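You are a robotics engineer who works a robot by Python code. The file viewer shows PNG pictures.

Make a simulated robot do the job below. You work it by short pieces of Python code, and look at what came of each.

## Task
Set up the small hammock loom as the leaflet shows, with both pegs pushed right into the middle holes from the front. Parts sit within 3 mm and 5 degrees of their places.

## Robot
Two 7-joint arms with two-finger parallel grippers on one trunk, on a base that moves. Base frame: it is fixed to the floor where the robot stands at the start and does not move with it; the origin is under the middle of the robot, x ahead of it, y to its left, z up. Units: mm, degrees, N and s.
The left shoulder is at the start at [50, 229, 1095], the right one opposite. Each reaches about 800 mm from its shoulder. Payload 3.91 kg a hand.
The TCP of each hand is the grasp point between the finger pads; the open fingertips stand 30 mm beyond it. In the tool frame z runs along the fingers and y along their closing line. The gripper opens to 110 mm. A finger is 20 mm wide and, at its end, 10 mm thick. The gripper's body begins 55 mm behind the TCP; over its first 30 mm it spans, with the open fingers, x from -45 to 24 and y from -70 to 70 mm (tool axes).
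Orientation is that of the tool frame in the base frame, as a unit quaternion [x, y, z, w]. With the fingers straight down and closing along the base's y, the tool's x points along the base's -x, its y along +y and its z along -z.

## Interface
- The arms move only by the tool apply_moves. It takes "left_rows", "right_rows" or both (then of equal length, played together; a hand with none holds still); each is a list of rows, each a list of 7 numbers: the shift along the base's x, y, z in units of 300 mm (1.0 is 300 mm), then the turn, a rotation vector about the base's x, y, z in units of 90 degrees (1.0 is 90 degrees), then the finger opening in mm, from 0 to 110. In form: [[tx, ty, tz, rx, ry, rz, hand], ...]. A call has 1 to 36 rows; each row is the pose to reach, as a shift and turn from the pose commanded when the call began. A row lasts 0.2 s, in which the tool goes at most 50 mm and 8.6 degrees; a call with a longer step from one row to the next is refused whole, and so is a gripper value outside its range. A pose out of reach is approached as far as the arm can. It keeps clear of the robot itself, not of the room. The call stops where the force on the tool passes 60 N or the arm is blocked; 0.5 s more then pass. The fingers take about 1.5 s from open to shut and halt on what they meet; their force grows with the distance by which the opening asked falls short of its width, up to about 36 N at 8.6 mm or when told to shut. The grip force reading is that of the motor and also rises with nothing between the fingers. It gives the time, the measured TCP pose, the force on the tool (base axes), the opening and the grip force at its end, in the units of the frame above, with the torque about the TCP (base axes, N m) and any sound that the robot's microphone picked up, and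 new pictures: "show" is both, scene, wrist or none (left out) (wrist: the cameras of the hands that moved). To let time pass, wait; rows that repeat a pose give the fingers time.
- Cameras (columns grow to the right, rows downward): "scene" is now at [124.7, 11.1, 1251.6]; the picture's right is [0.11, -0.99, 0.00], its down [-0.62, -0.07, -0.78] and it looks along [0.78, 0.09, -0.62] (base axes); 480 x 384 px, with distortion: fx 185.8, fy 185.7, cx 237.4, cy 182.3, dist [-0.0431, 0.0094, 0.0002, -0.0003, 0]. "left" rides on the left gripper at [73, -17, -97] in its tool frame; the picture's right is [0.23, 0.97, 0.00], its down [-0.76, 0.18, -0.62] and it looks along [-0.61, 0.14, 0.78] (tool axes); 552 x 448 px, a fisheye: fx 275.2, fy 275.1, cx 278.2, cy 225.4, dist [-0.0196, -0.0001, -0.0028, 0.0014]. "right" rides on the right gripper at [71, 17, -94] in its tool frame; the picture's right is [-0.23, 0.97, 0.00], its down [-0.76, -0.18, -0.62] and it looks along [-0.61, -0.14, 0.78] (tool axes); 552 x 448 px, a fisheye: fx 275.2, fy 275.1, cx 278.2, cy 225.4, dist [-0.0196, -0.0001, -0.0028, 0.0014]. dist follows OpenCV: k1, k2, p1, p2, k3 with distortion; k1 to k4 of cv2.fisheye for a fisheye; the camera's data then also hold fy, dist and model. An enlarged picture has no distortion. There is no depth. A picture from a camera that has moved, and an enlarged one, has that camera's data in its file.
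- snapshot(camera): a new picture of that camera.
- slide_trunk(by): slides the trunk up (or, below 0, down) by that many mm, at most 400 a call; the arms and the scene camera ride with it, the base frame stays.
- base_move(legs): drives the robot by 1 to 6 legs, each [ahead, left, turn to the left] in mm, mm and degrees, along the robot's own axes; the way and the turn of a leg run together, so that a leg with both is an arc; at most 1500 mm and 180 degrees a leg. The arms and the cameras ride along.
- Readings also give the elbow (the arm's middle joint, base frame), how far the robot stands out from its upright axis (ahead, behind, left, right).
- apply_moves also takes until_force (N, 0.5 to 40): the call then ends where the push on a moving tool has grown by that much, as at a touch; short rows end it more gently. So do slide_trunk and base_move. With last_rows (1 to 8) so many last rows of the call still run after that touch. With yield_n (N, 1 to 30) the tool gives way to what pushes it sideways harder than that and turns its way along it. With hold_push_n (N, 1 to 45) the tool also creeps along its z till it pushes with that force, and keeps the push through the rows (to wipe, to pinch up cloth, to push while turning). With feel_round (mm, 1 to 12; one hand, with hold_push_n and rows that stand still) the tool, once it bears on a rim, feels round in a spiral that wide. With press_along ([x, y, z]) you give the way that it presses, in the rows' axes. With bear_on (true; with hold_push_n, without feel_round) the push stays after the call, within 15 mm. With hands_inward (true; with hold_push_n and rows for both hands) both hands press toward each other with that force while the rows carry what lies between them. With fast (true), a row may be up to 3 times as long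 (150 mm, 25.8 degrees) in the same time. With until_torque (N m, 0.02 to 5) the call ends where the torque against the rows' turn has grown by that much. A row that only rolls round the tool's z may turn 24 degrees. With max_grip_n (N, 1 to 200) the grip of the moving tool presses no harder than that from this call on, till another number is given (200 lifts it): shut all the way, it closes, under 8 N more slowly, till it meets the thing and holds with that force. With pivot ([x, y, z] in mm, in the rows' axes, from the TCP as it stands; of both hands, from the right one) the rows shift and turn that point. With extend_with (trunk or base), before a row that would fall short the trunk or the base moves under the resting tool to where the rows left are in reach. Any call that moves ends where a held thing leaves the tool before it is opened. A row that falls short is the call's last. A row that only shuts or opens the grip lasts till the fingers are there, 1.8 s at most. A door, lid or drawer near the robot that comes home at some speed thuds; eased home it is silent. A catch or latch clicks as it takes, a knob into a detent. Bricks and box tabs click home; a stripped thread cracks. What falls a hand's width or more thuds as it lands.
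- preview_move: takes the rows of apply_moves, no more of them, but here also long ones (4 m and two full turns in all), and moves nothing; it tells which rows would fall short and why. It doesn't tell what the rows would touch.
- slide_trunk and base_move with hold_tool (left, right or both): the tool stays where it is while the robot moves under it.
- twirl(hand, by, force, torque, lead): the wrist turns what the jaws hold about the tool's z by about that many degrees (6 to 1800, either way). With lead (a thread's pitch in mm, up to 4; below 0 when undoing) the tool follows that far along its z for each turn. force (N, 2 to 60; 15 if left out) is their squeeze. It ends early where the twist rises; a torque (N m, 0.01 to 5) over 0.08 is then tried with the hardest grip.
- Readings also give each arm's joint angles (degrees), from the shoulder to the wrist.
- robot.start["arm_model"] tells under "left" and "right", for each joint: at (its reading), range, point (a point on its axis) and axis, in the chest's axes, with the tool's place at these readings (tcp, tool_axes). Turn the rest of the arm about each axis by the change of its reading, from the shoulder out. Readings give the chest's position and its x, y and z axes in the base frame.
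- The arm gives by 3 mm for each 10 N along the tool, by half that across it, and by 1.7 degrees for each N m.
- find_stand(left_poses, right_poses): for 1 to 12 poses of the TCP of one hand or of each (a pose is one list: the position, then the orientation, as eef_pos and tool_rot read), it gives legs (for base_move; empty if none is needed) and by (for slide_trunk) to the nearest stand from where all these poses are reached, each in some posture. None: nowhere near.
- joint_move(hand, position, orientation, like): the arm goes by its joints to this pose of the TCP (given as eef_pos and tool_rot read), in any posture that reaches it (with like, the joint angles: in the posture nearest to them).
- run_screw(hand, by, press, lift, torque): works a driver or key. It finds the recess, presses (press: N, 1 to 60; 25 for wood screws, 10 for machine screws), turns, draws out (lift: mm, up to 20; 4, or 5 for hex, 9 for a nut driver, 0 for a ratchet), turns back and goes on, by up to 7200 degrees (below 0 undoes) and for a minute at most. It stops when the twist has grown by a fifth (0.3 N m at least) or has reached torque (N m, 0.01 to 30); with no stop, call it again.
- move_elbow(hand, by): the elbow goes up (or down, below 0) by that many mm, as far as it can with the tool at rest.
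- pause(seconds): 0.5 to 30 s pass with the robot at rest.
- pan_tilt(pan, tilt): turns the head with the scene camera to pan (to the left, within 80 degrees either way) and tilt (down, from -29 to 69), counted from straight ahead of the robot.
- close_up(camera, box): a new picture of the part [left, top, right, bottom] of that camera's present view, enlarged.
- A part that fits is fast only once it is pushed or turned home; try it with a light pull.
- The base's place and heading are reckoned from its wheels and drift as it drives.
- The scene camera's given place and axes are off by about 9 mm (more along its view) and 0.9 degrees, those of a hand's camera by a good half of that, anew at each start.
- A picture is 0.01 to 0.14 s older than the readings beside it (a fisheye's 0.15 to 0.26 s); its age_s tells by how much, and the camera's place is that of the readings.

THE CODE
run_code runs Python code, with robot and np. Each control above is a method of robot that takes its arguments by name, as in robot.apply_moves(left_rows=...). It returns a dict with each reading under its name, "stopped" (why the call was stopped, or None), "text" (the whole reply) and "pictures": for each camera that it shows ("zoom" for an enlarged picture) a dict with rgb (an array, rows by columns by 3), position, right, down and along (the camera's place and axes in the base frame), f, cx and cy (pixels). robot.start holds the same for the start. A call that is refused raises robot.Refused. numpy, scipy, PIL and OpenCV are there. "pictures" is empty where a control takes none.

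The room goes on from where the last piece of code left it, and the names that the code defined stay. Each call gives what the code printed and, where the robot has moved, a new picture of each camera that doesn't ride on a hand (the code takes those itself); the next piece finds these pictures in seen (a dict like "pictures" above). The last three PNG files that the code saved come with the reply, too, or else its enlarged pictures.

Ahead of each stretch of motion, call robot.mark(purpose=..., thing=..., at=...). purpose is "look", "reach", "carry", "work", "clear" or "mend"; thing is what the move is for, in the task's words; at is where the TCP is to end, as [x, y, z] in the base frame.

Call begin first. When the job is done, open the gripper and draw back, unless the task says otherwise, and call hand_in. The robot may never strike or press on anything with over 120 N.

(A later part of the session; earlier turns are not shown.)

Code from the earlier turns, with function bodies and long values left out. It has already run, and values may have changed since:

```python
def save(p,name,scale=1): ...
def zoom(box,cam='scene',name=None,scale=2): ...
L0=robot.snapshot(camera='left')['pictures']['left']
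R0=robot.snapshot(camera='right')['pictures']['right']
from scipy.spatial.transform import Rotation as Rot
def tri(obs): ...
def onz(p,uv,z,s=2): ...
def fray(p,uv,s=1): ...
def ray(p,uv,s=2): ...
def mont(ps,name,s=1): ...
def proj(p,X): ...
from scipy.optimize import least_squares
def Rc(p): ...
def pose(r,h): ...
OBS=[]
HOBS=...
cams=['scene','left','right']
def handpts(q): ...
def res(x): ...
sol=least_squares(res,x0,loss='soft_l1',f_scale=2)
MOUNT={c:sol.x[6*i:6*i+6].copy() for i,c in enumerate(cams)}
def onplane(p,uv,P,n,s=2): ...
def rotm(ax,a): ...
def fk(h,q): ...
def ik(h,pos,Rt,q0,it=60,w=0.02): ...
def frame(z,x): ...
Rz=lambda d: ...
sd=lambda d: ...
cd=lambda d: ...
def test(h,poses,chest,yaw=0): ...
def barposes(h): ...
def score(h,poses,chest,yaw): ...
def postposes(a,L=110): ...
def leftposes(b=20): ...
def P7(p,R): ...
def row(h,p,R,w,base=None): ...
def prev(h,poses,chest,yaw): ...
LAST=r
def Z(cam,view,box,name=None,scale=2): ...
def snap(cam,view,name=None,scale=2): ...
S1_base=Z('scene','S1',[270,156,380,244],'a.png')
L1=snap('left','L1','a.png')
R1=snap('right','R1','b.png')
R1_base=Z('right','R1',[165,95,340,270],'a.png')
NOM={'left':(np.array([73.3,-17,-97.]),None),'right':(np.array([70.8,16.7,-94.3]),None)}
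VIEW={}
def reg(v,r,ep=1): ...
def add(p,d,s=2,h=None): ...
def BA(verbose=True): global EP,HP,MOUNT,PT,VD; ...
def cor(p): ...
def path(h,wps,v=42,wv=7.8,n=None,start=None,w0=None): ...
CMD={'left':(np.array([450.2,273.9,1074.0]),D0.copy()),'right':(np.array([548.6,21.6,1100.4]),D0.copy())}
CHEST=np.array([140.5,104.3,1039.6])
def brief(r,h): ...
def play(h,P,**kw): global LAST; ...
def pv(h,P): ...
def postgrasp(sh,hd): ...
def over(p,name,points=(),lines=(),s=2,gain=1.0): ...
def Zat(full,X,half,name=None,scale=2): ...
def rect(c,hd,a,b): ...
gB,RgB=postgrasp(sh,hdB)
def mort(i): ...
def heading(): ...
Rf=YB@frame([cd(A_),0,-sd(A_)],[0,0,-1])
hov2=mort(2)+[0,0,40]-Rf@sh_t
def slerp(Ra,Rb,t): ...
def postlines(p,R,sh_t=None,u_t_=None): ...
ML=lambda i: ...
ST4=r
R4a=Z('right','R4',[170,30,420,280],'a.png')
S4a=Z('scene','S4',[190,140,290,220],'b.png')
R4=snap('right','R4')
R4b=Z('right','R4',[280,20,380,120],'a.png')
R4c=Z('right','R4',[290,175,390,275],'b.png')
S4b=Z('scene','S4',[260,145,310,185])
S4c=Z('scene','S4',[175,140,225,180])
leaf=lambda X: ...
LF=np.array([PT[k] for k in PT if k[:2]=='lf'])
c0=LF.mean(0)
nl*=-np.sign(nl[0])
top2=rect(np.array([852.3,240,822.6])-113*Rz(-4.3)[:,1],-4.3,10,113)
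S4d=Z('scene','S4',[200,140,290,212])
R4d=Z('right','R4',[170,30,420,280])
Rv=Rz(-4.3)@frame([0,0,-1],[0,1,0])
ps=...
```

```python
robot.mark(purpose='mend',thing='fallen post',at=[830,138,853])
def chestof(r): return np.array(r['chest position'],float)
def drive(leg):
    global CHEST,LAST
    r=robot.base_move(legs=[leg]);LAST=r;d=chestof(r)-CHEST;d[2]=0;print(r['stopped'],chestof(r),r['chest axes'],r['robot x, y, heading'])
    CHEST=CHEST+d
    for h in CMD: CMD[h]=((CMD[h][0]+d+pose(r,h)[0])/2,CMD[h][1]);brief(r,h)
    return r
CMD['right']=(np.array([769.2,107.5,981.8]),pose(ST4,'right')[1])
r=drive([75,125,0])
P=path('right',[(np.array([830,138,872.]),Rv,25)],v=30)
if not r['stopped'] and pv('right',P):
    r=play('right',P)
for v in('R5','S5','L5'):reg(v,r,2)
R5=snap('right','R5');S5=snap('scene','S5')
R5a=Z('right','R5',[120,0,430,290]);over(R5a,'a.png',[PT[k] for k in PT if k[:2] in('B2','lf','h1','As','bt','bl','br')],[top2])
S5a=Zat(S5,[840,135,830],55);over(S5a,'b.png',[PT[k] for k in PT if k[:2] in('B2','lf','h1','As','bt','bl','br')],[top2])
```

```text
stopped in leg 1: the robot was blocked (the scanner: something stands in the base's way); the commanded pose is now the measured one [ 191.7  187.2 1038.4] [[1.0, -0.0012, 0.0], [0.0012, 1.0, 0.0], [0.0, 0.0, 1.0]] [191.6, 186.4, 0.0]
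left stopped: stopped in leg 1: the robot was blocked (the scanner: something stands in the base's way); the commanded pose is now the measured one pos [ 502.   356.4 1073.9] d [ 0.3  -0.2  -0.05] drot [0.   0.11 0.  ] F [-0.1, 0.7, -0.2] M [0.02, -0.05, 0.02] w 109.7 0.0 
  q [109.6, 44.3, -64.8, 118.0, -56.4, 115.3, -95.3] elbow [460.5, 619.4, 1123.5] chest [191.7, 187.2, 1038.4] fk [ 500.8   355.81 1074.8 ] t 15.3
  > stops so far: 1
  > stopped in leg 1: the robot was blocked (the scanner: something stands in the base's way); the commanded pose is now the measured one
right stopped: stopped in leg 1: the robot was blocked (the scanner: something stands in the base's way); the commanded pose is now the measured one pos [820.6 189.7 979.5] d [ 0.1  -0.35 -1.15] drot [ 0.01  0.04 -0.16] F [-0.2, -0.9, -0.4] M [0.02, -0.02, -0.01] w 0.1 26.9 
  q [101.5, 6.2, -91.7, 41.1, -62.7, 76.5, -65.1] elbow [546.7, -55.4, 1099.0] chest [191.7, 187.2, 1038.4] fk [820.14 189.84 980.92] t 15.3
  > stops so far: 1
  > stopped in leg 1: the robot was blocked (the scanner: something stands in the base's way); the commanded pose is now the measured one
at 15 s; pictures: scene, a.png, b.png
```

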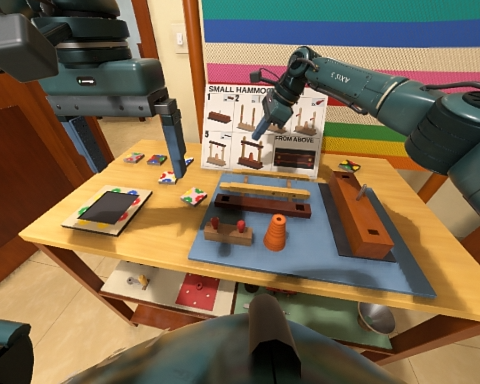

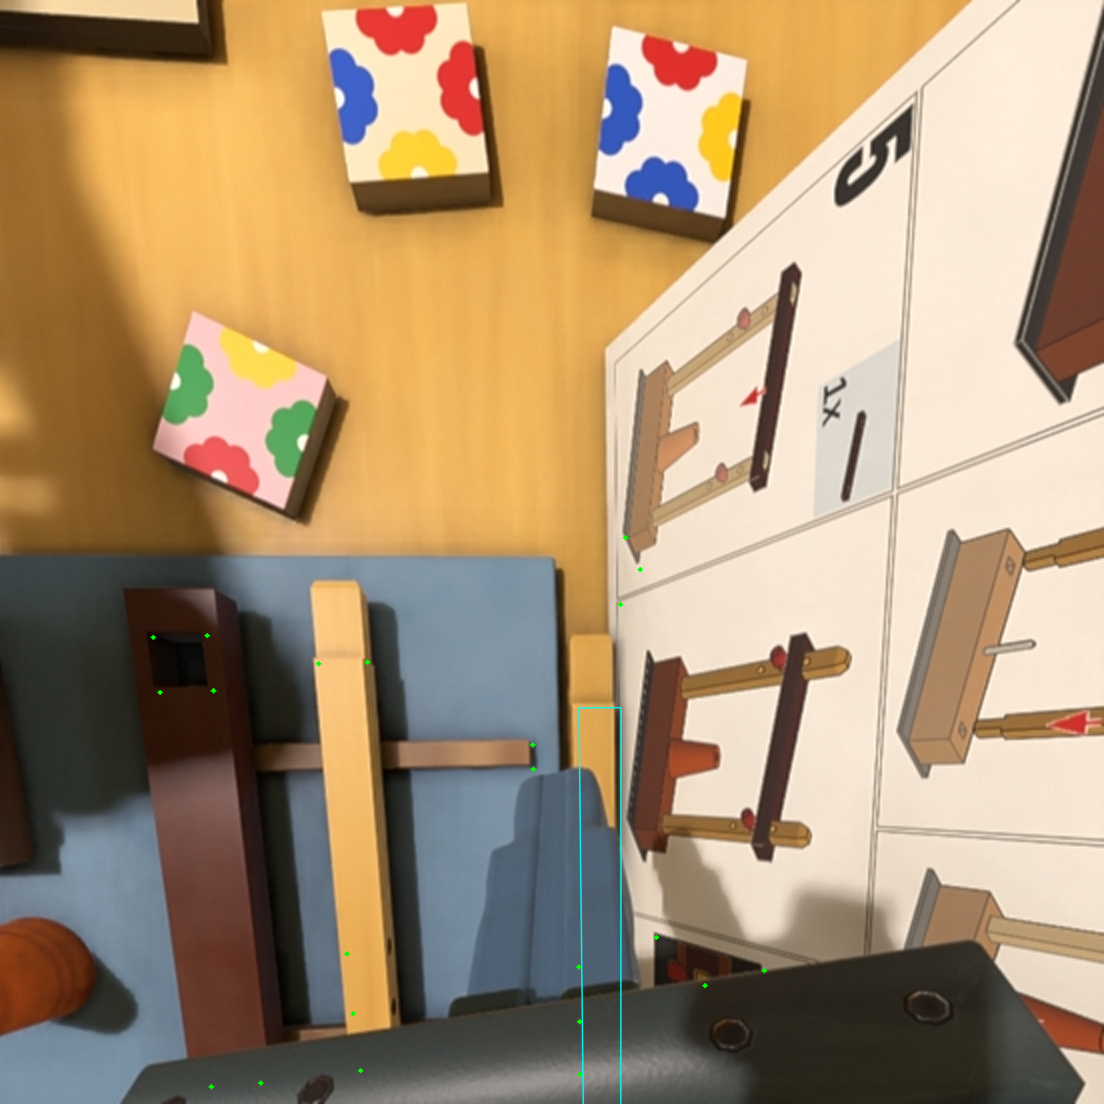

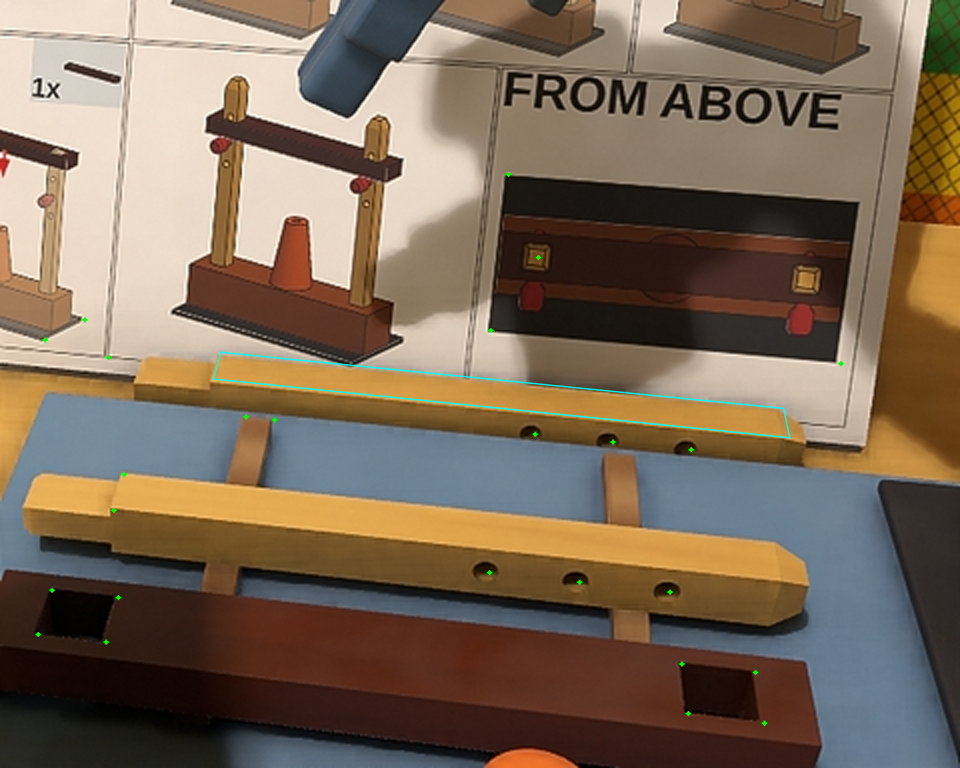

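```python
Rv=Rz(-4.0)@frame([sd(5),0,-cd(5)],[0,1,0])
P=path('right',[(np.array([826,124,868.]),Rv,25)],v=30)
if pv('right',P+[(np.array([838,124,842.]),Rv,25)]):
    r=play('right',P)
for v in('R6','S6','L6'):reg(v,r,2)
R6=snap('right','R6');S6=snap('scene','S6')
sel=[PT[k] for k in PT if k[:2] in('B2','lf','h1','As','bt','bl','br')]
R6a=Z('right','R6',[130,0,420,290],'a.png')
R6b=Z('right','R6',[215,150,345,280],'b.png')
S6a=Zat(S6,[840,135,830],55,'c.png')
```

```text
7 rows: every row is in reach
right stopped: None pos [825.6 123.8 866.3] d [-0.4 -0.2 -1.7] drot [-0.15 -0.19 -0.06] F [-0.1, 0.7, -0.1] M [-0.03, -0.05, -0.01] w 26.0 0.0 
  q [97.4, 0.9, -107.3, 37.1, -75.2, 81.7, -51.2] elbow [550.5, -27.6, 1070.4] chest [191.7, 187.2, 1038.4] fk [825.46 124.56 868.48] t 17.1
  > right joints allow a turn about the tool's z of: [230.0, -120.0]
  > stops so far: 1
at 17 s; pictures: scene, a.png, b.png, c.png
```

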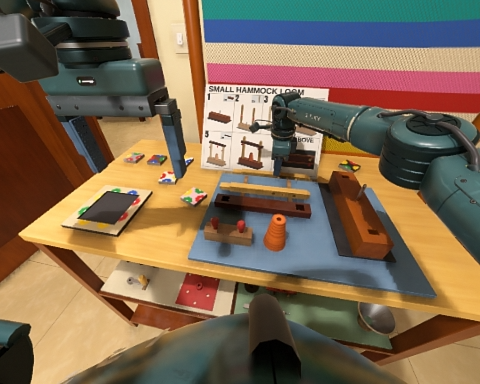

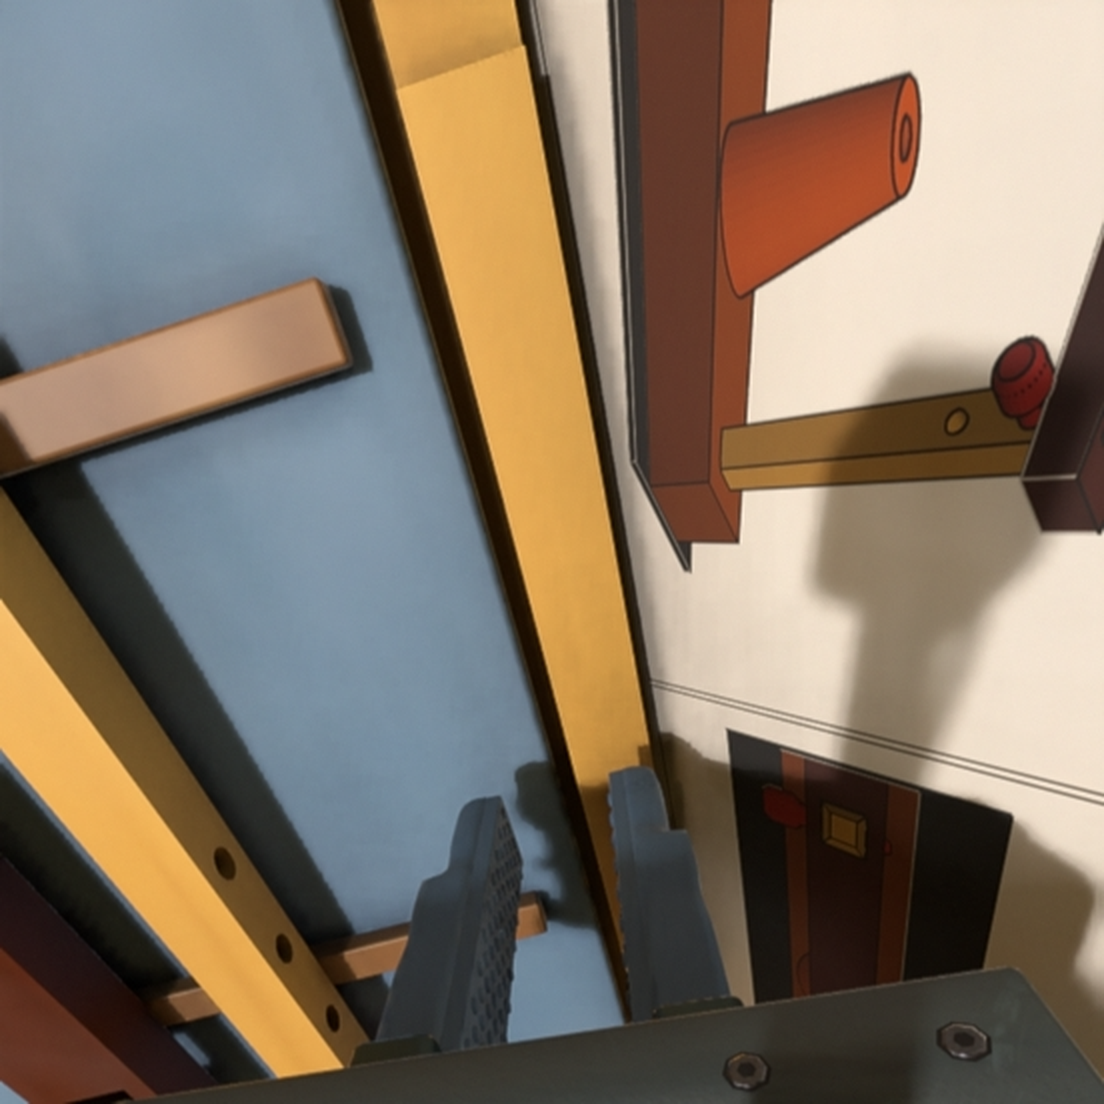

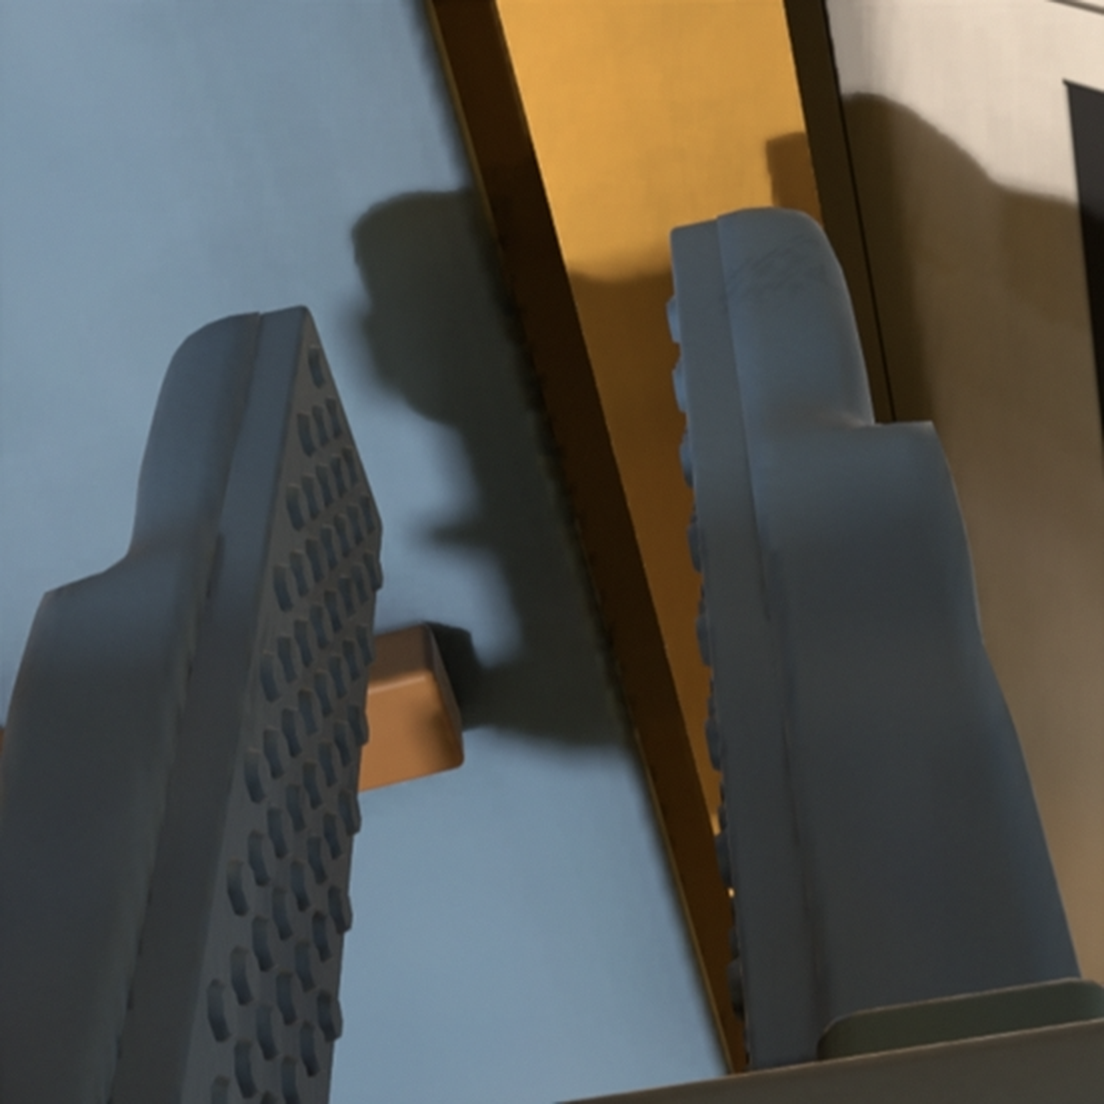

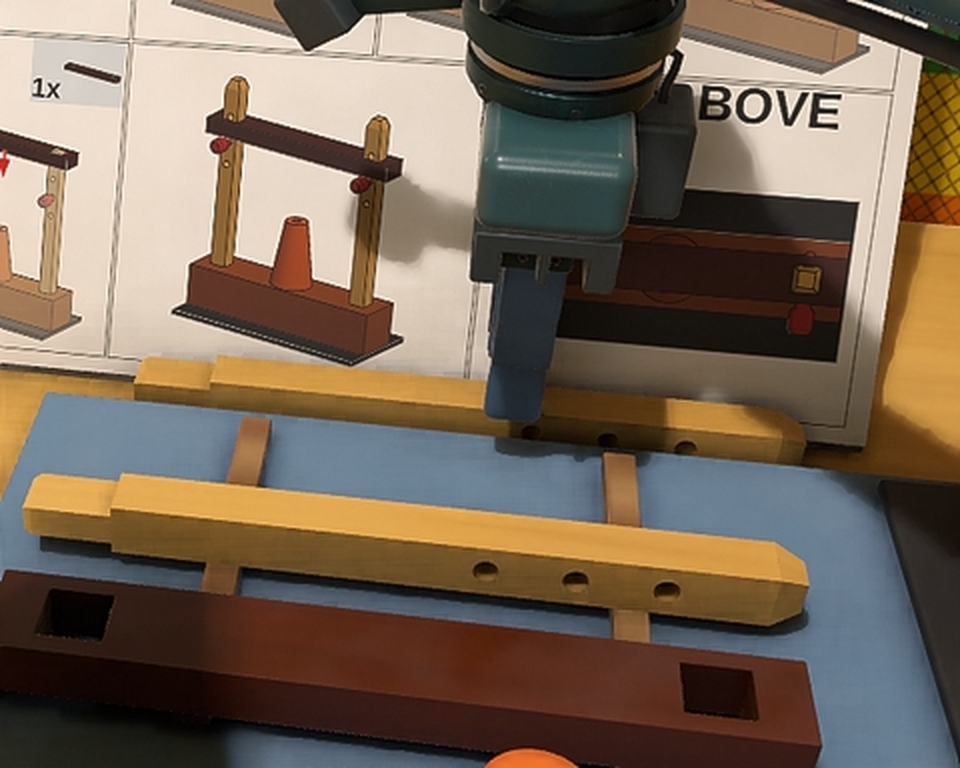

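```python
CUR=2
def BA(verbose=False):
    global MOUNT,PT,VD,HP,EP
    cnt={}
    for o in OBS: cnt.setdefault(o[1],set()).add(o[0]['view'])
    names=[k for k in cnt if len(cnt[k])>1];al=[o for o in OBS if o[1] in names]+HOBS
    views=sorted({o[0]['view'] for o in al});hk=list(handpts(np.zeros(10)))
    N=len(al);O=np.zeros((N,3));RR=np.zeros((N,3,3));Dd=np.zeros((N,3));W=np.zeros(N);vi=np.zeros(N,int);ci=np.zeros(N,int);pi=np.zeros(N,int);own=np.zeros(N,bool);ei=np.full(N,CUR)
    for i,(p,k,uv,s,h) in enumerate(al):
        O[i]=p['position'];RR[i]=Rc(p);Dd[i]=fray(p,uv,s);W[i]=1/np.hypot(1.3/(p['f']*s),0.0004);vi[i]=views.index(p['view']);ci[i]=cams.index(p['cam'])
        if h is None: pi[i]=names.index(k);ei[i]=VIEW[p['view']]['ep']
        else:
            pi[i]=len(names)+hk.index(k);W[i]=1/0.003
            if h==p['cam']: own[i]=True;O[i],RR[i]=NOM[h]
            else: t,R=VIEW[p['view']][h];O[i]=R.T@(O[i]-t);RR[i]=R.T@RR[i]
    nv=len(views);b=28+3*CUR
    def f(x):
        M=x[:18].reshape(3,6);q=x[18:28];E=np.vstack([x[28:b].reshape(-1,3),np.zeros(3)]);V=x[b:b+6*nv].reshape(-1,6);X=np.vstack([x[b+6*nv:].reshape(-1,3),np.array(list(handpts(q).values()))])
        m=M[ci]+V[vi]*(~own)[:,None];P=X[pi].copy();e=E[ei];a=np.radians(e[:,2]);P=P+np.stack([e[:,0]-a*(P[:,1]-105),e[:,1]+a*(P[:,0]-140),0*a],1)
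        c=np.einsum('nji,nj->ni',RR,P-O)-m[:,:3];c=Rot.from_rotvec(np.radians(m[:,3:])).inv().apply(c);c/=np.linalg.norm(c,axis=1)[:,None]
        return np.r_[((c-Dd)*W[:,None]).ravel(),(M/np.array([[6,6,12,.6,.6,.6],[3.5,3.5,9,.35,.35,.35],[3.5,3.5,9,.35,.35,.35]])).ravel(),(q[7]-10)/.5,(q[8]-55.5)/.7,(q[9]-30)/.3,(E/[3,3,.3]).ravel(),(V/[.7,.7,.7,.08,.08,.08]).ravel()]
    x0=np.r_[np.concatenate([MOUNT[c] for c in cams]),sol.x[18:28],np.zeros(3*CUR+6*nv),np.concatenate([PT[k] if k in PT else tri([(cor(o[0]),(np.array(o[2])+.5)*2/o[3]-.5) for o in OBS if o[1]==k])[0] for k in names])]
    s_=least_squares(f,x0,loss='soft_l1',f_scale=1.5,x_scale='jac',max_nfev=40);x=s_.x
    MOUNT={c:x[6*i:6*i+6].copy() for i,c in enumerate(cams)};PT=dict(zip(names,x[b+6*nv:].reshape(-1,3)));VD=dict(zip(views,x[b:b+6*nv].reshape(-1,6)));HP=handpts(x[18:28]);EP=x[28:b]
    rr=np.linalg.norm(f(x)[:3*N].reshape(-1,3),axis=1)
    print('cost',round(s_.cost,1),N,'epoch',EP);print(MOUNT);print([(o[0]['view'],o[1],round(float(e),1)) for o,e in zip(al,rr) if e>3])
    if verbose:
        for v in views: print(v,VD[v])
add(S6a,{'h1_low':(484,572),'h1_mid':(575,582),'h1_top':(666,591),'B2_low':(531,433),'B2_mid':(607,442),'B2_top':(685,450),'lf4':(536,257),'lf6':(837,362),'lf7':(488,330),'lf8':(505,174),'lf1':(106,356),'Ash_n':(109,511),'Ash_f':(122,474),'bl_nl':(34,634),'bl_nr':(102,641),'bl_fr':(113,596),'bl_fl':(48,589),'br_nl':(683,712),'br_nr':(760,722),'br_fr':(752,670),'br_fl':(678,663),'bar_nr':(821,745),'bar_fr':(806,662),'pl_fl':(879,480)})
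add(R6a,{'h1_low':(224,863),'h1_mid':(283.5,948),'h1_top':(332,1018),'lf4':(843,831),'lf7':(726,728),'lf8':(1014,814),'bt1_a':(319,278),'bt1_b':(349,363)})
add(R5a,{'bar_nl':(123,590),'bar_fl':(216,588),'Ash_n':(313,658),'Ash_f':(364,656),'lf1':(618,599),'lf3':(638,562),'lf7':(654,933),'bl_fr':(209,685),'bl_nr':(153,687),'bl_nl':(147,632),'mat_fl':(554,558)})
BA()
LF=np.array([PT[k] for k in PT if k[:2]=='lf']);c0=LF.mean(0);nl=np.linalg.svd(LF-c0)[2][2];nl*=-np.sign(nl[0])
for k in ('B2_low','B2_mid','B2_top','h1_low','Ash_n','bt1_a','mat_fl'):print(k,PT[k])
zt=PT['B2_mid'][2]+10
print('post',[onz(cor(R6a),uv,zt) for uv in((396,90),(525,45),(565,735),(647,735))])
print('mat',[onz(cor(R6a),uv,810.5) for uv in((355,90),(540,735))])
lx=lambda y,z: c0[0]-((y-c0[1])*nl[1]+(z-c0[2])*nl[2])/nl[0]
print('leaflet x at y=124',[(z,round(lx(124,z),1)) for z in (806,813,822,898)])
def tcp_from_cam(p):
    h=p['cam'];m=VD.get(p['view'],np.zeros(6));R0_=Rc(p);o=p['position']+R0_@m[:3];R=R0_@Rot.from_rotvec(np.radians(m[3:])).as_matrix()@NOM[h][1].T
    return o-R@NOM[h][0],R
print(tcp_from_cam(R6)[0],CMD['right'][0])
```

```text
cost 242.7 324 epoch [-1.32 -0.11 -0.14 -0.31  1.75 -0.26]
{'scene': array([-1.43, 12.11, -6.1 ,  0.64,  0.39,  0.31]), 'left': array([-2.65,  1.23,  1.93, -0.91,  0.31, -0.51]), 'right': array([  1.37,  -1.89, -16.34,   0.15,  -0.15,   0.11])}
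[('S0', 'h1_mid', 3.2), ('S0', 'h1_low', 5.4), ('R1', 'h1_top', 3.2), ('R1', 'h1_mid', 4.6), ('L1', 'h1_mid', 3.2), ('L1', 'h1_low', 4.3), ('R6', 'h1_low', 7.5), ('R6', 'h1_mid', 16.2), ('R6', 'h1_top', 19.7)]
B2_low [831.98 112.4  812.38]
B2_mid [829.97  82.26 812.18]
B2_top [827.77  52.33 812.36]
h1_low [732.83 136.69 824.05]
Ash_n [731.4  267.25 840.45]
bt1_a [818.58 228.07 821.24]
mat_fl [837.93 309.21 813.43]
post [array([840.46, 243.5 , 822.18]), array([860.64, 241.9 , 822.18]), array([831.94, 136.4 , 822.18]), array([851.41, 129.2 , 822.18])]
mat [array([834.1 , 248.31, 810.5 ]), array([824.93, 133.54, 810.5 ])]
leaflet x at y=124 [(806, np.float64(852.3)), (813, np.float64(856.1)), (822, np.float64(861.1)), (898, np.float64(903.1))]
[823.57 124.4  870.12] [826. 124. 868.]
at 17 s; pictures: none, as the robot has not moved
```

```python
OBS[:]=[o for o in OBS if not(o[0]['view']=='R6' and o[1][:2]=='h1')]
BA(True)
LF=np.array([PT[k] for k in PT if k[:2]=='lf']);c0=LF.mean(0);nl=np.linalg.svd(LF-c0)[2][2];nl*=-np.sign(nl[0])
for k in ('B2_low','B2_mid','B2_top','h1_low','Ash_n','bt1_a','mat_fl'):print(k,PT[k])
zt=PT['B2_mid'][2]+10
print('post',[onz(cor(R6a),uv,zt) for uv in((396,90),(525,45),(565,735),(647,735))])
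print('mat',[onz(cor(R6a),uv,811) for uv in((355,90),(540,735))])
print('leaflet x at y=124',[(z,round(lx(124,z),1)) for z in (806,813,822,898)])
print(tcp_from_cam(R6)[0],CMD['right'][0])
```

```text
cost 87.4 321 epoch [-1.38 -1.66 -0.04 -0.01 -0.31 -0.08]
{'scene': array([-1.57, 12.11, -6.03,  0.64,  0.41,  0.31]), 'left': array([-2.52,  1.3 ,  1.99, -0.87,  0.25, -0.46]), 'right': array([  1.21,  -1.79, -16.19,   0.2 ,  -0.07,   0.05])}
[]
L0 [ 0.31  0.41 -0.32 -0.05  0.02  0.02]
L1 [-0.62 -0.14  0.01 -0.    0.   -0.  ]
R0 [ 0.39  0.01  0.01 -0.03  0.02  0.09]
R1 [ 0.45  0.44 -0.6   0.   -0.01  0.04]
R2 [-0.25  0.74  0.13 -0.03  0.03 -0.11]
R4 [ 0.1  -1.    1.96  0.08 -0.04 -0.01]
R5 [ 0.56  0.29  0.67 -0.03  0.04  0.01]
R6 [-0.47  0.01 -0.42  0.01 -0.02  0.  ]
S0 [ 0.08 -0.07 -0.01 -0.02 -0.05  0.  ]
S1 [-0.23  0.04  0.51  0.01  0.04  0.  ]
S4 [ 0.1  -0.01 -0.32  0.03  0.02  0.02]
S6 [ 0.02  0.14 -0.16  0.   -0.   -0.02]
B2_low [832.07 112.13 812.2 ]
B2_mid [829.97  81.95 812.05]
B2_top [827.69  51.96 812.25]
h1_low [722.16 137.88 832.1 ]
Ash_n [731.38 267.38 840.57]
bt1_a [818.84 227.02 821.37]
mat_fl [838.34 309.22 813.54]
post [array([840.4 , 242.02, 822.05]), array([860.46, 240.71, 822.05]), array([833.35, 135.58, 822.05]), array([852.78, 128.64, 822.05])]
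mat [array([834.1 , 246.55, 811.  ]), array([826.53, 132.9 , 811.  ])]
leaflet x at y=124 [(806, np.float64(850.8)), (813, np.float64(855.0)), (822, np.float64(860.3)), (898, np.float64(905.2))]
[824.7  123.18 868.99] [826. 124. 868.]
at 17 s; pictures: none, as the robot has not moved
```

```python
r=play('right',path('right',[(np.array([832.7,124,852.]),Rv,25)],v=8))
p0=CMD['right'][0];ex=Rz(-4)[:,0]
r=play('right',[(p0,Rv,25)]*2+[(p0-ex*d,Rv,25) for d in(1,3,5,6.5,7.5)],hold_push_n=4)
for v in('R7','S7'):reg(v,r,2)
R7=snap('right','R7')
R7a=Z('right','R7',[130,0,420,290],'a.png');S7a=Z('scene','S7',[215,140,335,236],'b.png')
```

```text
right stopped: None pos [833.5 123.8 851.4] d [ 0.8 -0.2 -0.6] drot [-0.15 -0.19 -0.06] F [-0.4, -0.1, -0.6] M [0.0, -0.05, -0.02] w 26.0 0.0 
  q [95.1, -1.2, -107.5, 32.1, -75.5, 81.0, -53.9] elbow [551.6, -17.0, 1058.0] chest [191.7, 187.2, 1038.4] fk [832.24 123.69 852.5 ] t 18.2
  > right joints allow a turn about the tool's z of: [230.0, -110.0]
  > stops so far: 1
right stopped: None pos [827.1 122.1 847.8] d [ 1.88 -2.42 -4.2 ] drot [-0.01 -0.68 -0.14] F [2.0, 1.2, 4.1] M [0.02, -0.11, -0.02] w 26.4 1.4 
  q [95.6, 1.1, -107.7, 37.5, -76.1, 79.6, -50.9] elbow [552.0, -26.6, 1061.5] chest [191.3, 187.3, 1038.4] fk [826.37 124.14 848.97] t 20.0
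  > right joints allow a turn about the tool's z of: [220.0, -120.0]
  > stops so far: 1
at 20 s; pictures: scene, a.png, b.png
```

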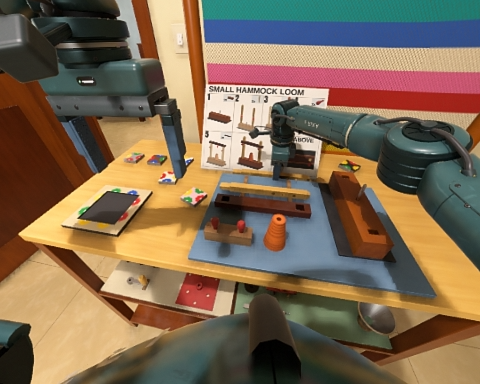

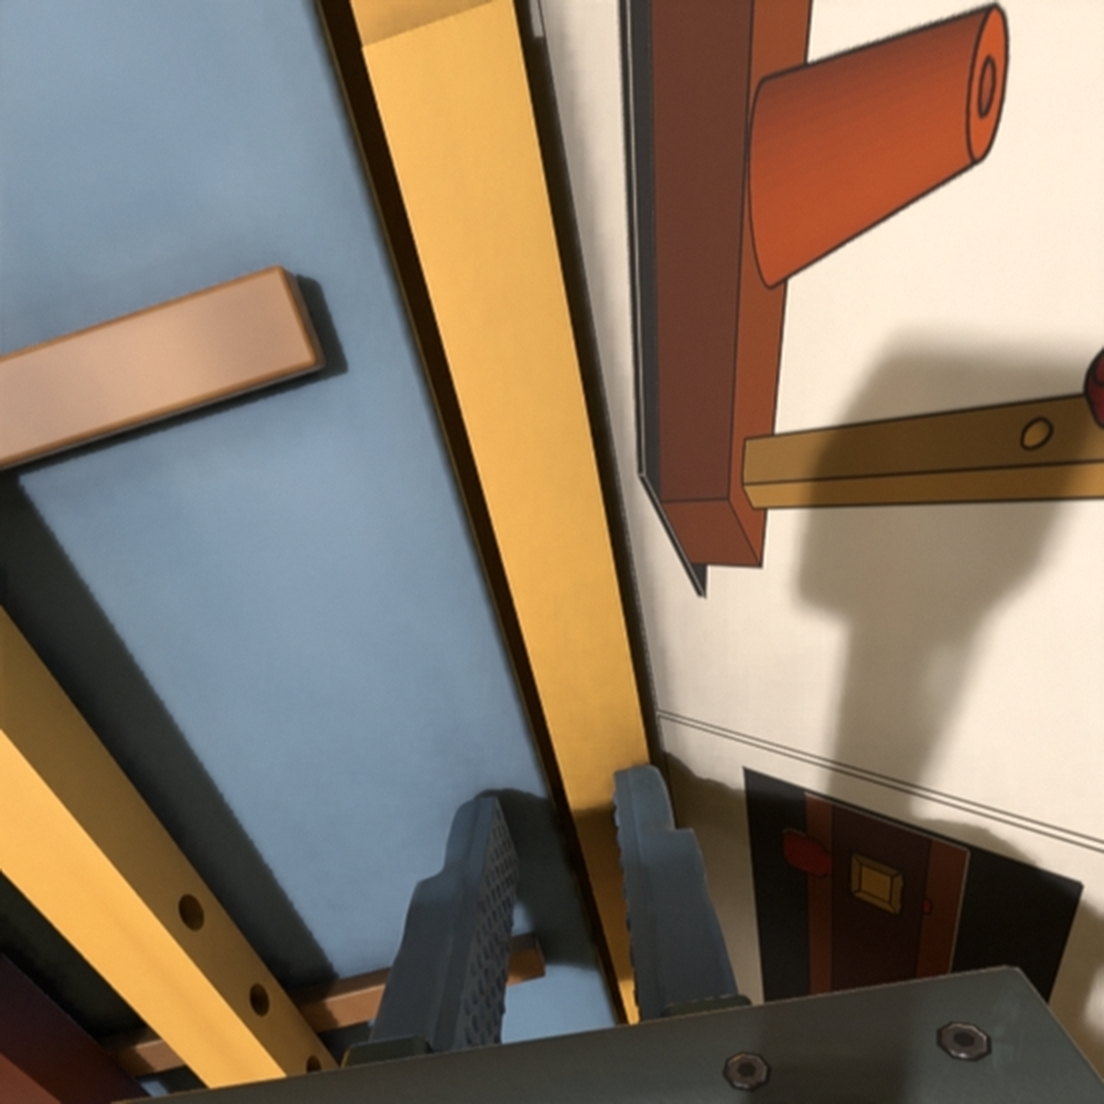

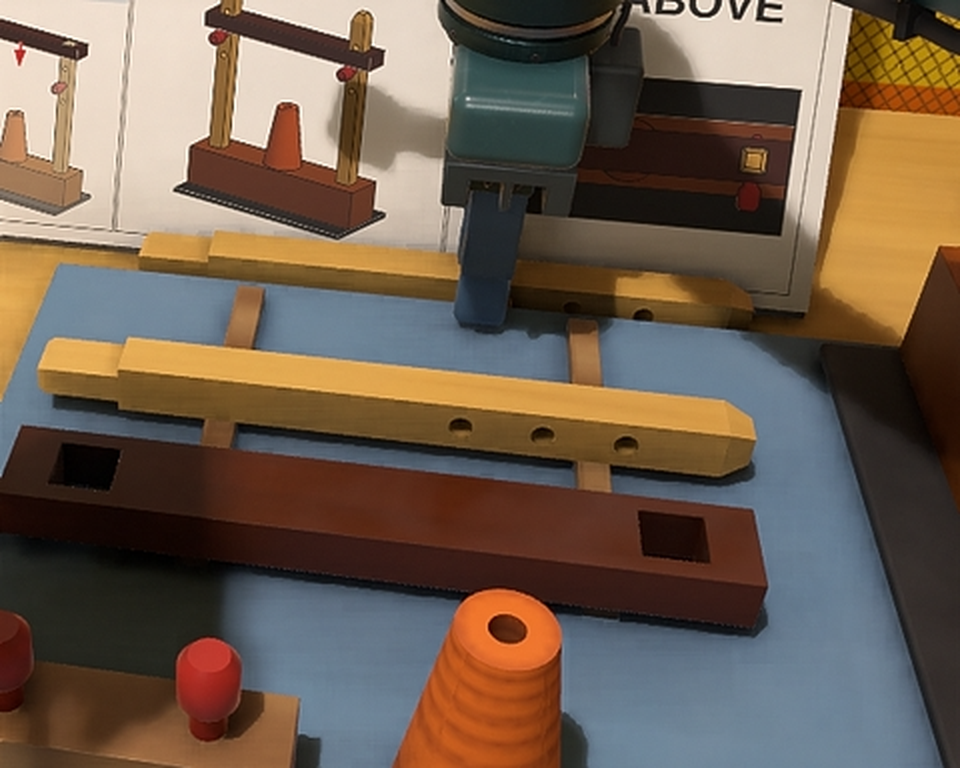

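```python
add(R7a,{'lf4':(876,883),'lf7':(743,767),'lf8':(1082,884),'bt1_a':(283,266),'bt1_b':(318,362),'lf9':(701,597),'lf10':(761,567),'hA_low':(191,912),'hA_mid':(259.5,999)})
add(R6a,{'lf9':(687,572),'lf10':(738,542),'hA_low':(224,863),'hA_mid':(283.5,948)})
add(S6a,{'lf9':(403,338),'lf10':(392,305)})
BA()
zt=821.5
for p,uvs,ms in((R6a,((396,90),(525,45),(565,735),(647,735)),((355,90),(540,735))),(R7a,((362,46),(513,0),(558,745),(648,745),(624,1015)),((345,90),(538,745),(616,1015)))):
    print('post',[onz(cor(p),uv,zt) for uv in uvs]);print('mat',[onz(cor(p),uv,811) for uv in ms])
print(tcp_from_cam(R7)[0])
R7b=Z('right','R7',[215,150,345,280],'b.png')
```

```text
cost 92.1 336 epoch [-1.21 -1.54 -0.03  0.   -0.26 -0.07]
{'scene': array([-1.46, 12.  , -6.15,  0.59,  0.39,  0.32]), 'left': array([-2.56,  1.41,  1.97, -0.83,  0.28, -0.46]), 'right': array([  1.21,  -1.69, -16.21,   0.23,  -0.06,   0.05])}
[]
post [array([840.64, 242.06, 821.5 ]), array([860.7 , 240.75, 821.5 ]), array([833.6 , 135.64, 821.5 ]), array([853.02, 128.71, 821.5 ])]
mat [array([834.36, 246.45, 811.  ]), array([826.83, 133.2 , 811.  ])]
post [array([839.99, 242.24, 821.5 ]), array([859.94, 240.4 , 821.5 ]), array([834.19, 142.32, 821.5 ]), array([853.1, 135.5, 821.5]), array([826.17,  52.83, 821.5 ])]
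mat [array([835.62, 242.28, 811.  ]), array([829.1 , 139.17, 811.  ]), array([822.48,  42.2 , 811.  ])]
[826.55 123.24 849.6 ]
at 20 s; pictures: b.png
```

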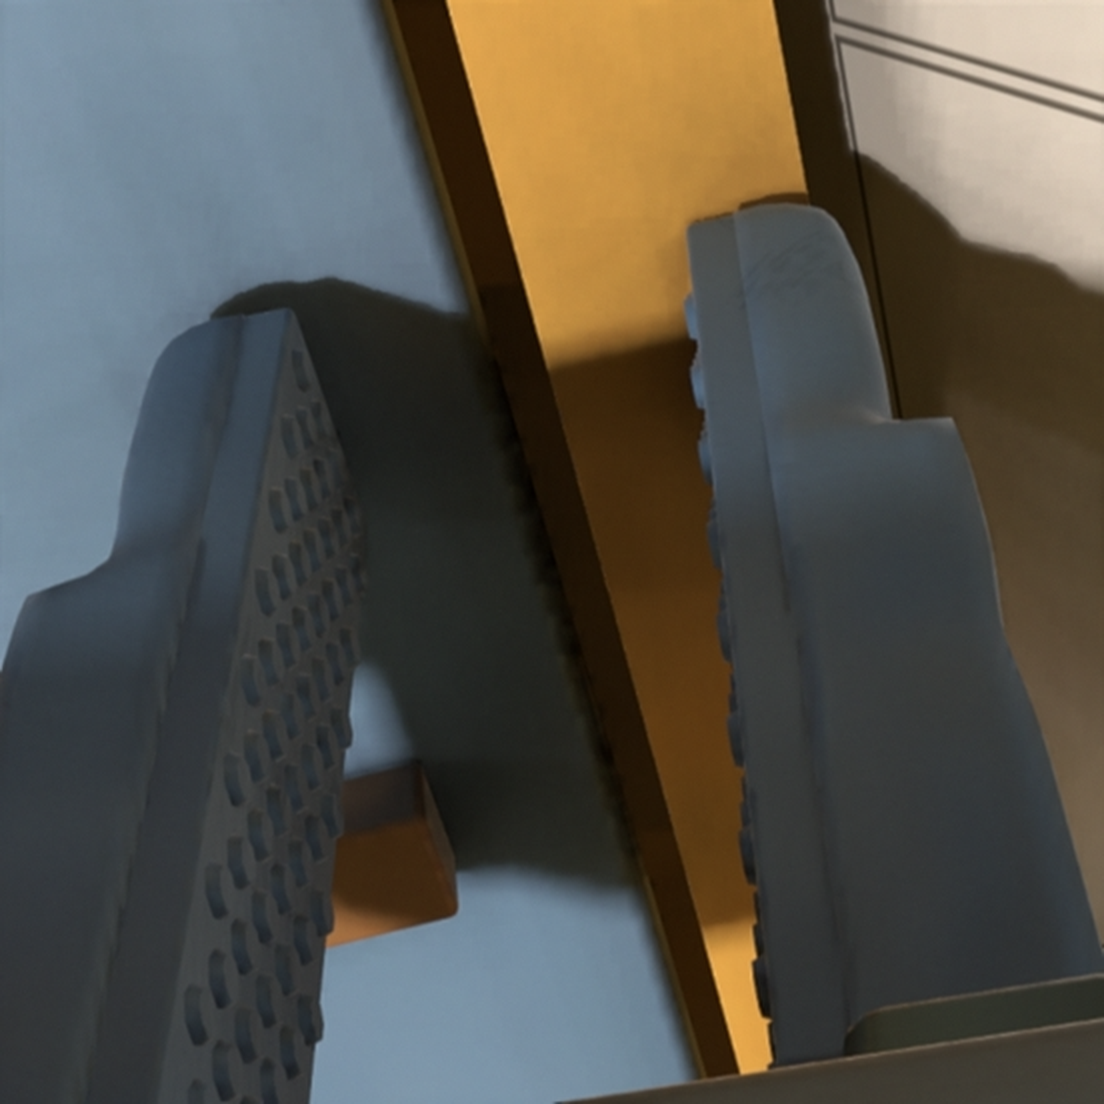

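```python
def Rlean(ph): return Rz(-4.0)@frame([sd(ph),0,-cd(ph)],[0,1,0])
def tcp_for_edge(x,z,ph,w=26,y=123.5):
    R=Rlean(ph);return np.array([x,y,z])-R@[0,w/2,30],R
print(Rlean(12)[:,1])
CMD['right']=(np.array([825.6,123.6,848.3]),Rv)
p1,R12=tcp_for_edge(854.5,825.0,12)
P=path('right',[(CMD['right'][0]+[1.5,0,5],Rlean(6),25),(p1+[-1,0,1],R12,25),(p1,R12,25)],v=6,wv=3)
r=play('right',P)
r=play('right',[(p1,R12,25)]*5,hold_push_n=2,press_along=[0.3,-0.02,-0.95])
for v in('R8','S8'):reg(v,r,2)
p,R=pose(r,'right');print('edge',p+R@[0,13,30],fk('right',r['right_joint angles'])[0]+CHEST+R@[0,13,30])
R8=snap('right','R8')
R8a=Z('right','R8',[130,0,420,290],'a.png');R8b=Z('right','R8',[215,150,345,280],'b.png')
```

```text
[ 0.98 -0.07  0.21]
right stopped: None pos [837.1 123.7 849.4] d [ 1.51 -1.12 -2.24] drot [ 0.02  0.06 -0.07] F [-0.5, -0.1, 0.4] M [0.03, -0.04, 0.0] w 26.1 0.1 
  q [97.0, 3.5, -109.3, 44.1, -79.8, 73.5, -46.1] elbow [552.6, -43.3, 1068.9] chest [191.6, 187.2, 1038.4] fk [835.96 124.46 850.46] t 21.3
  > right joints allow a turn about the tool's z of: [220.0, -120.0]
  > stops so far: 1
right stopped: None pos [837.4 124.4 850.6] d [ 1.81 -0.42 -1.04] drot [ 0.02  0.06 -0.07] F [-1.1, -0.9, 0.8] M [0.0, -0.02, -0.01] w 25.8 0.0 
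  q [96.9, 3.3, -109.2, 43.7, -79.8, 73.6, -46.3] elbow [551.9, -45.1, 1069.3] chest [191.4, 187.2, 1038.4] fk [836.38 124.95 850.42] t 22.5
  > right joints allow a turn about the tool's z of: [220.0, -120.0]
  > stops so far: 1
edge [856.28 123.06 823.94] [855.26 123.62 823.76]
at 23 s; pictures: scene, a.png, b.png
```

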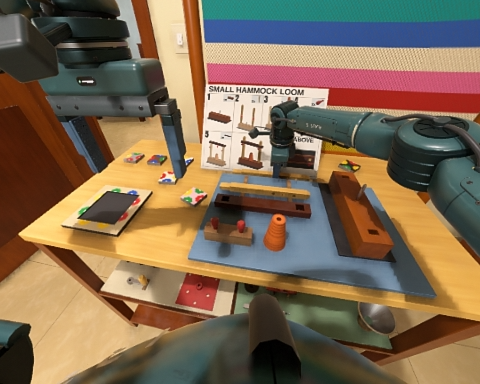

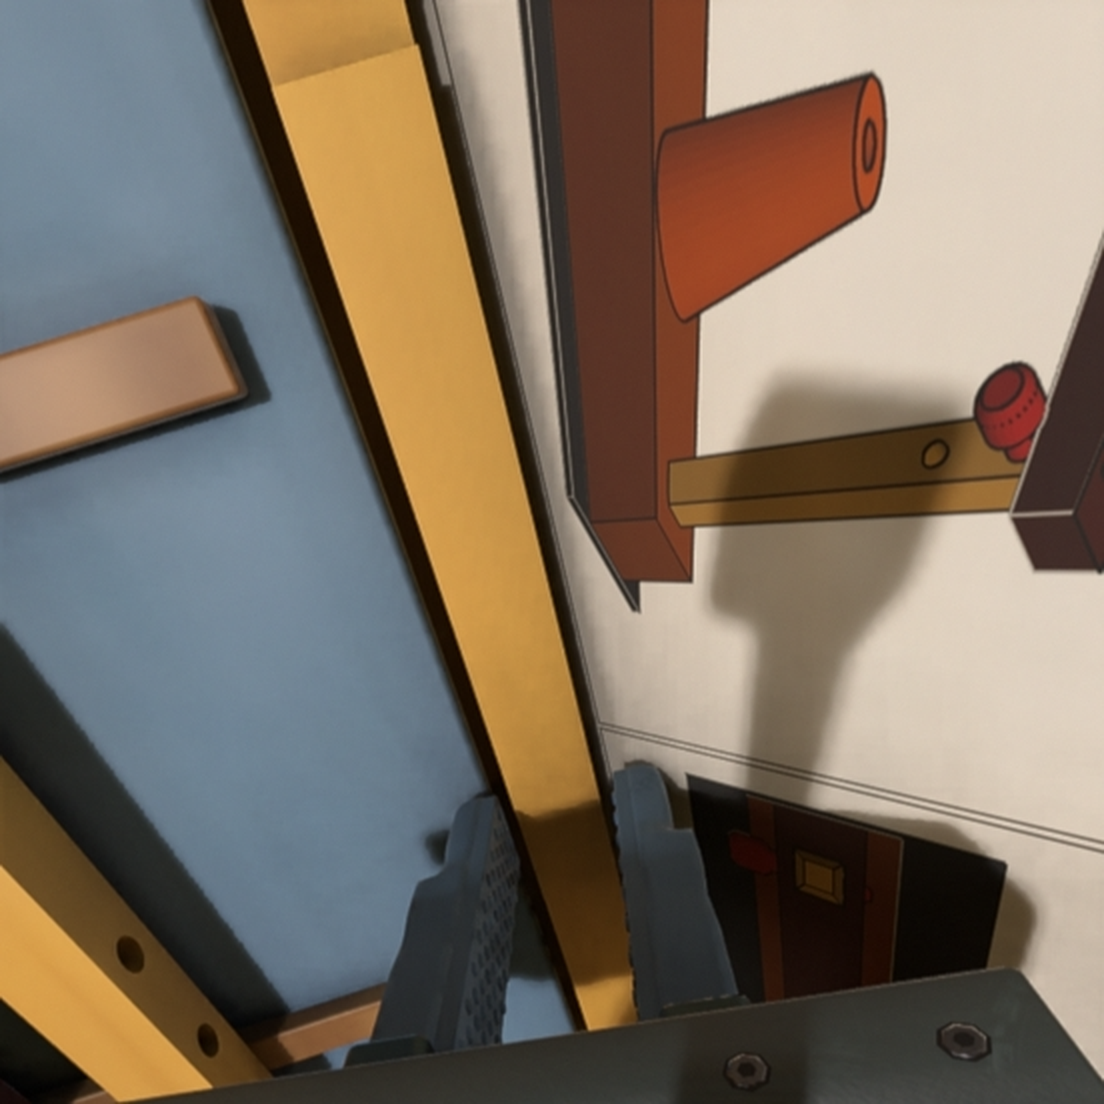

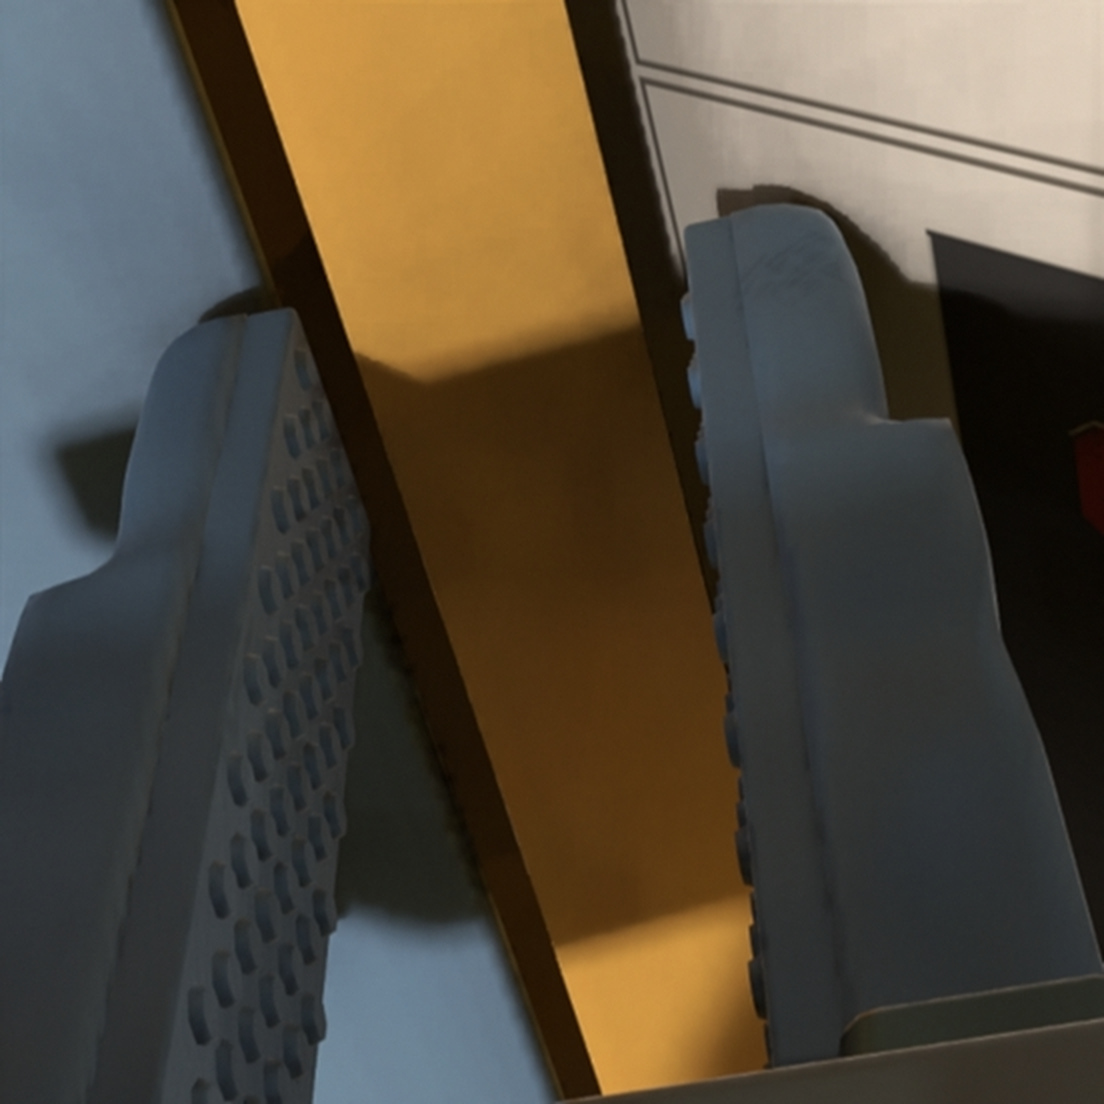

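```python
CMD['right']=tcp_for_edge(855.4,823.6,12)
P=[(*tcp_for_edge(x,z,ph),25) for x,z,ph in((854.8,822.6,12),(854.1,821.4,12),(853.4,820.2,12),(852.6,819.0,11),(851.5,817.7,9),(850.2,816.4,7),(849,815.2,5),(848.1,814.3,4))]
r=play('right',P,until_force=6)
for v in('R9','S9'):reg(v,r,2)
p,R=pose(r,'right');print('edge',p+R@[0,13,30],fk('right',r['right_joint angles'])[0]+CHEST+R@[0,13,30])
R9a=Z('right','R9',[130,0,420,290],'a.png');R9b=Z('right','R9',[215,150,345,280],'b.png');S9a=Z('scene','S9',[245,150,305,198],'c.png')
```

```text
right stopped: None pos [834.9 122.9 843.8] d [ 1.82 -1.65  0.48] drot [ 0.37 -0.47 -0.12] F [3.3, -0.8, 3.6] M [-0.02, 0.04, 0.02] w 25.5 0.1 
  q [93.7, -2.6, -106.9, 28.6, -75.5, 81.3, -55.7] elbow [547.0, -7.7, 1054.4] chest [191.6, 187.2, 1038.4] fk [834.19 124.31 844.99] t 24.4
  > right joints allow a turn about the tool's z of: [230.0, -110.0]
  > stops so far: 1
edge [850.16 122.01 814.9 ] [849.45 123.42 816.08]
at 24 s; pictures: scene, a.png, b.png, c.png
```

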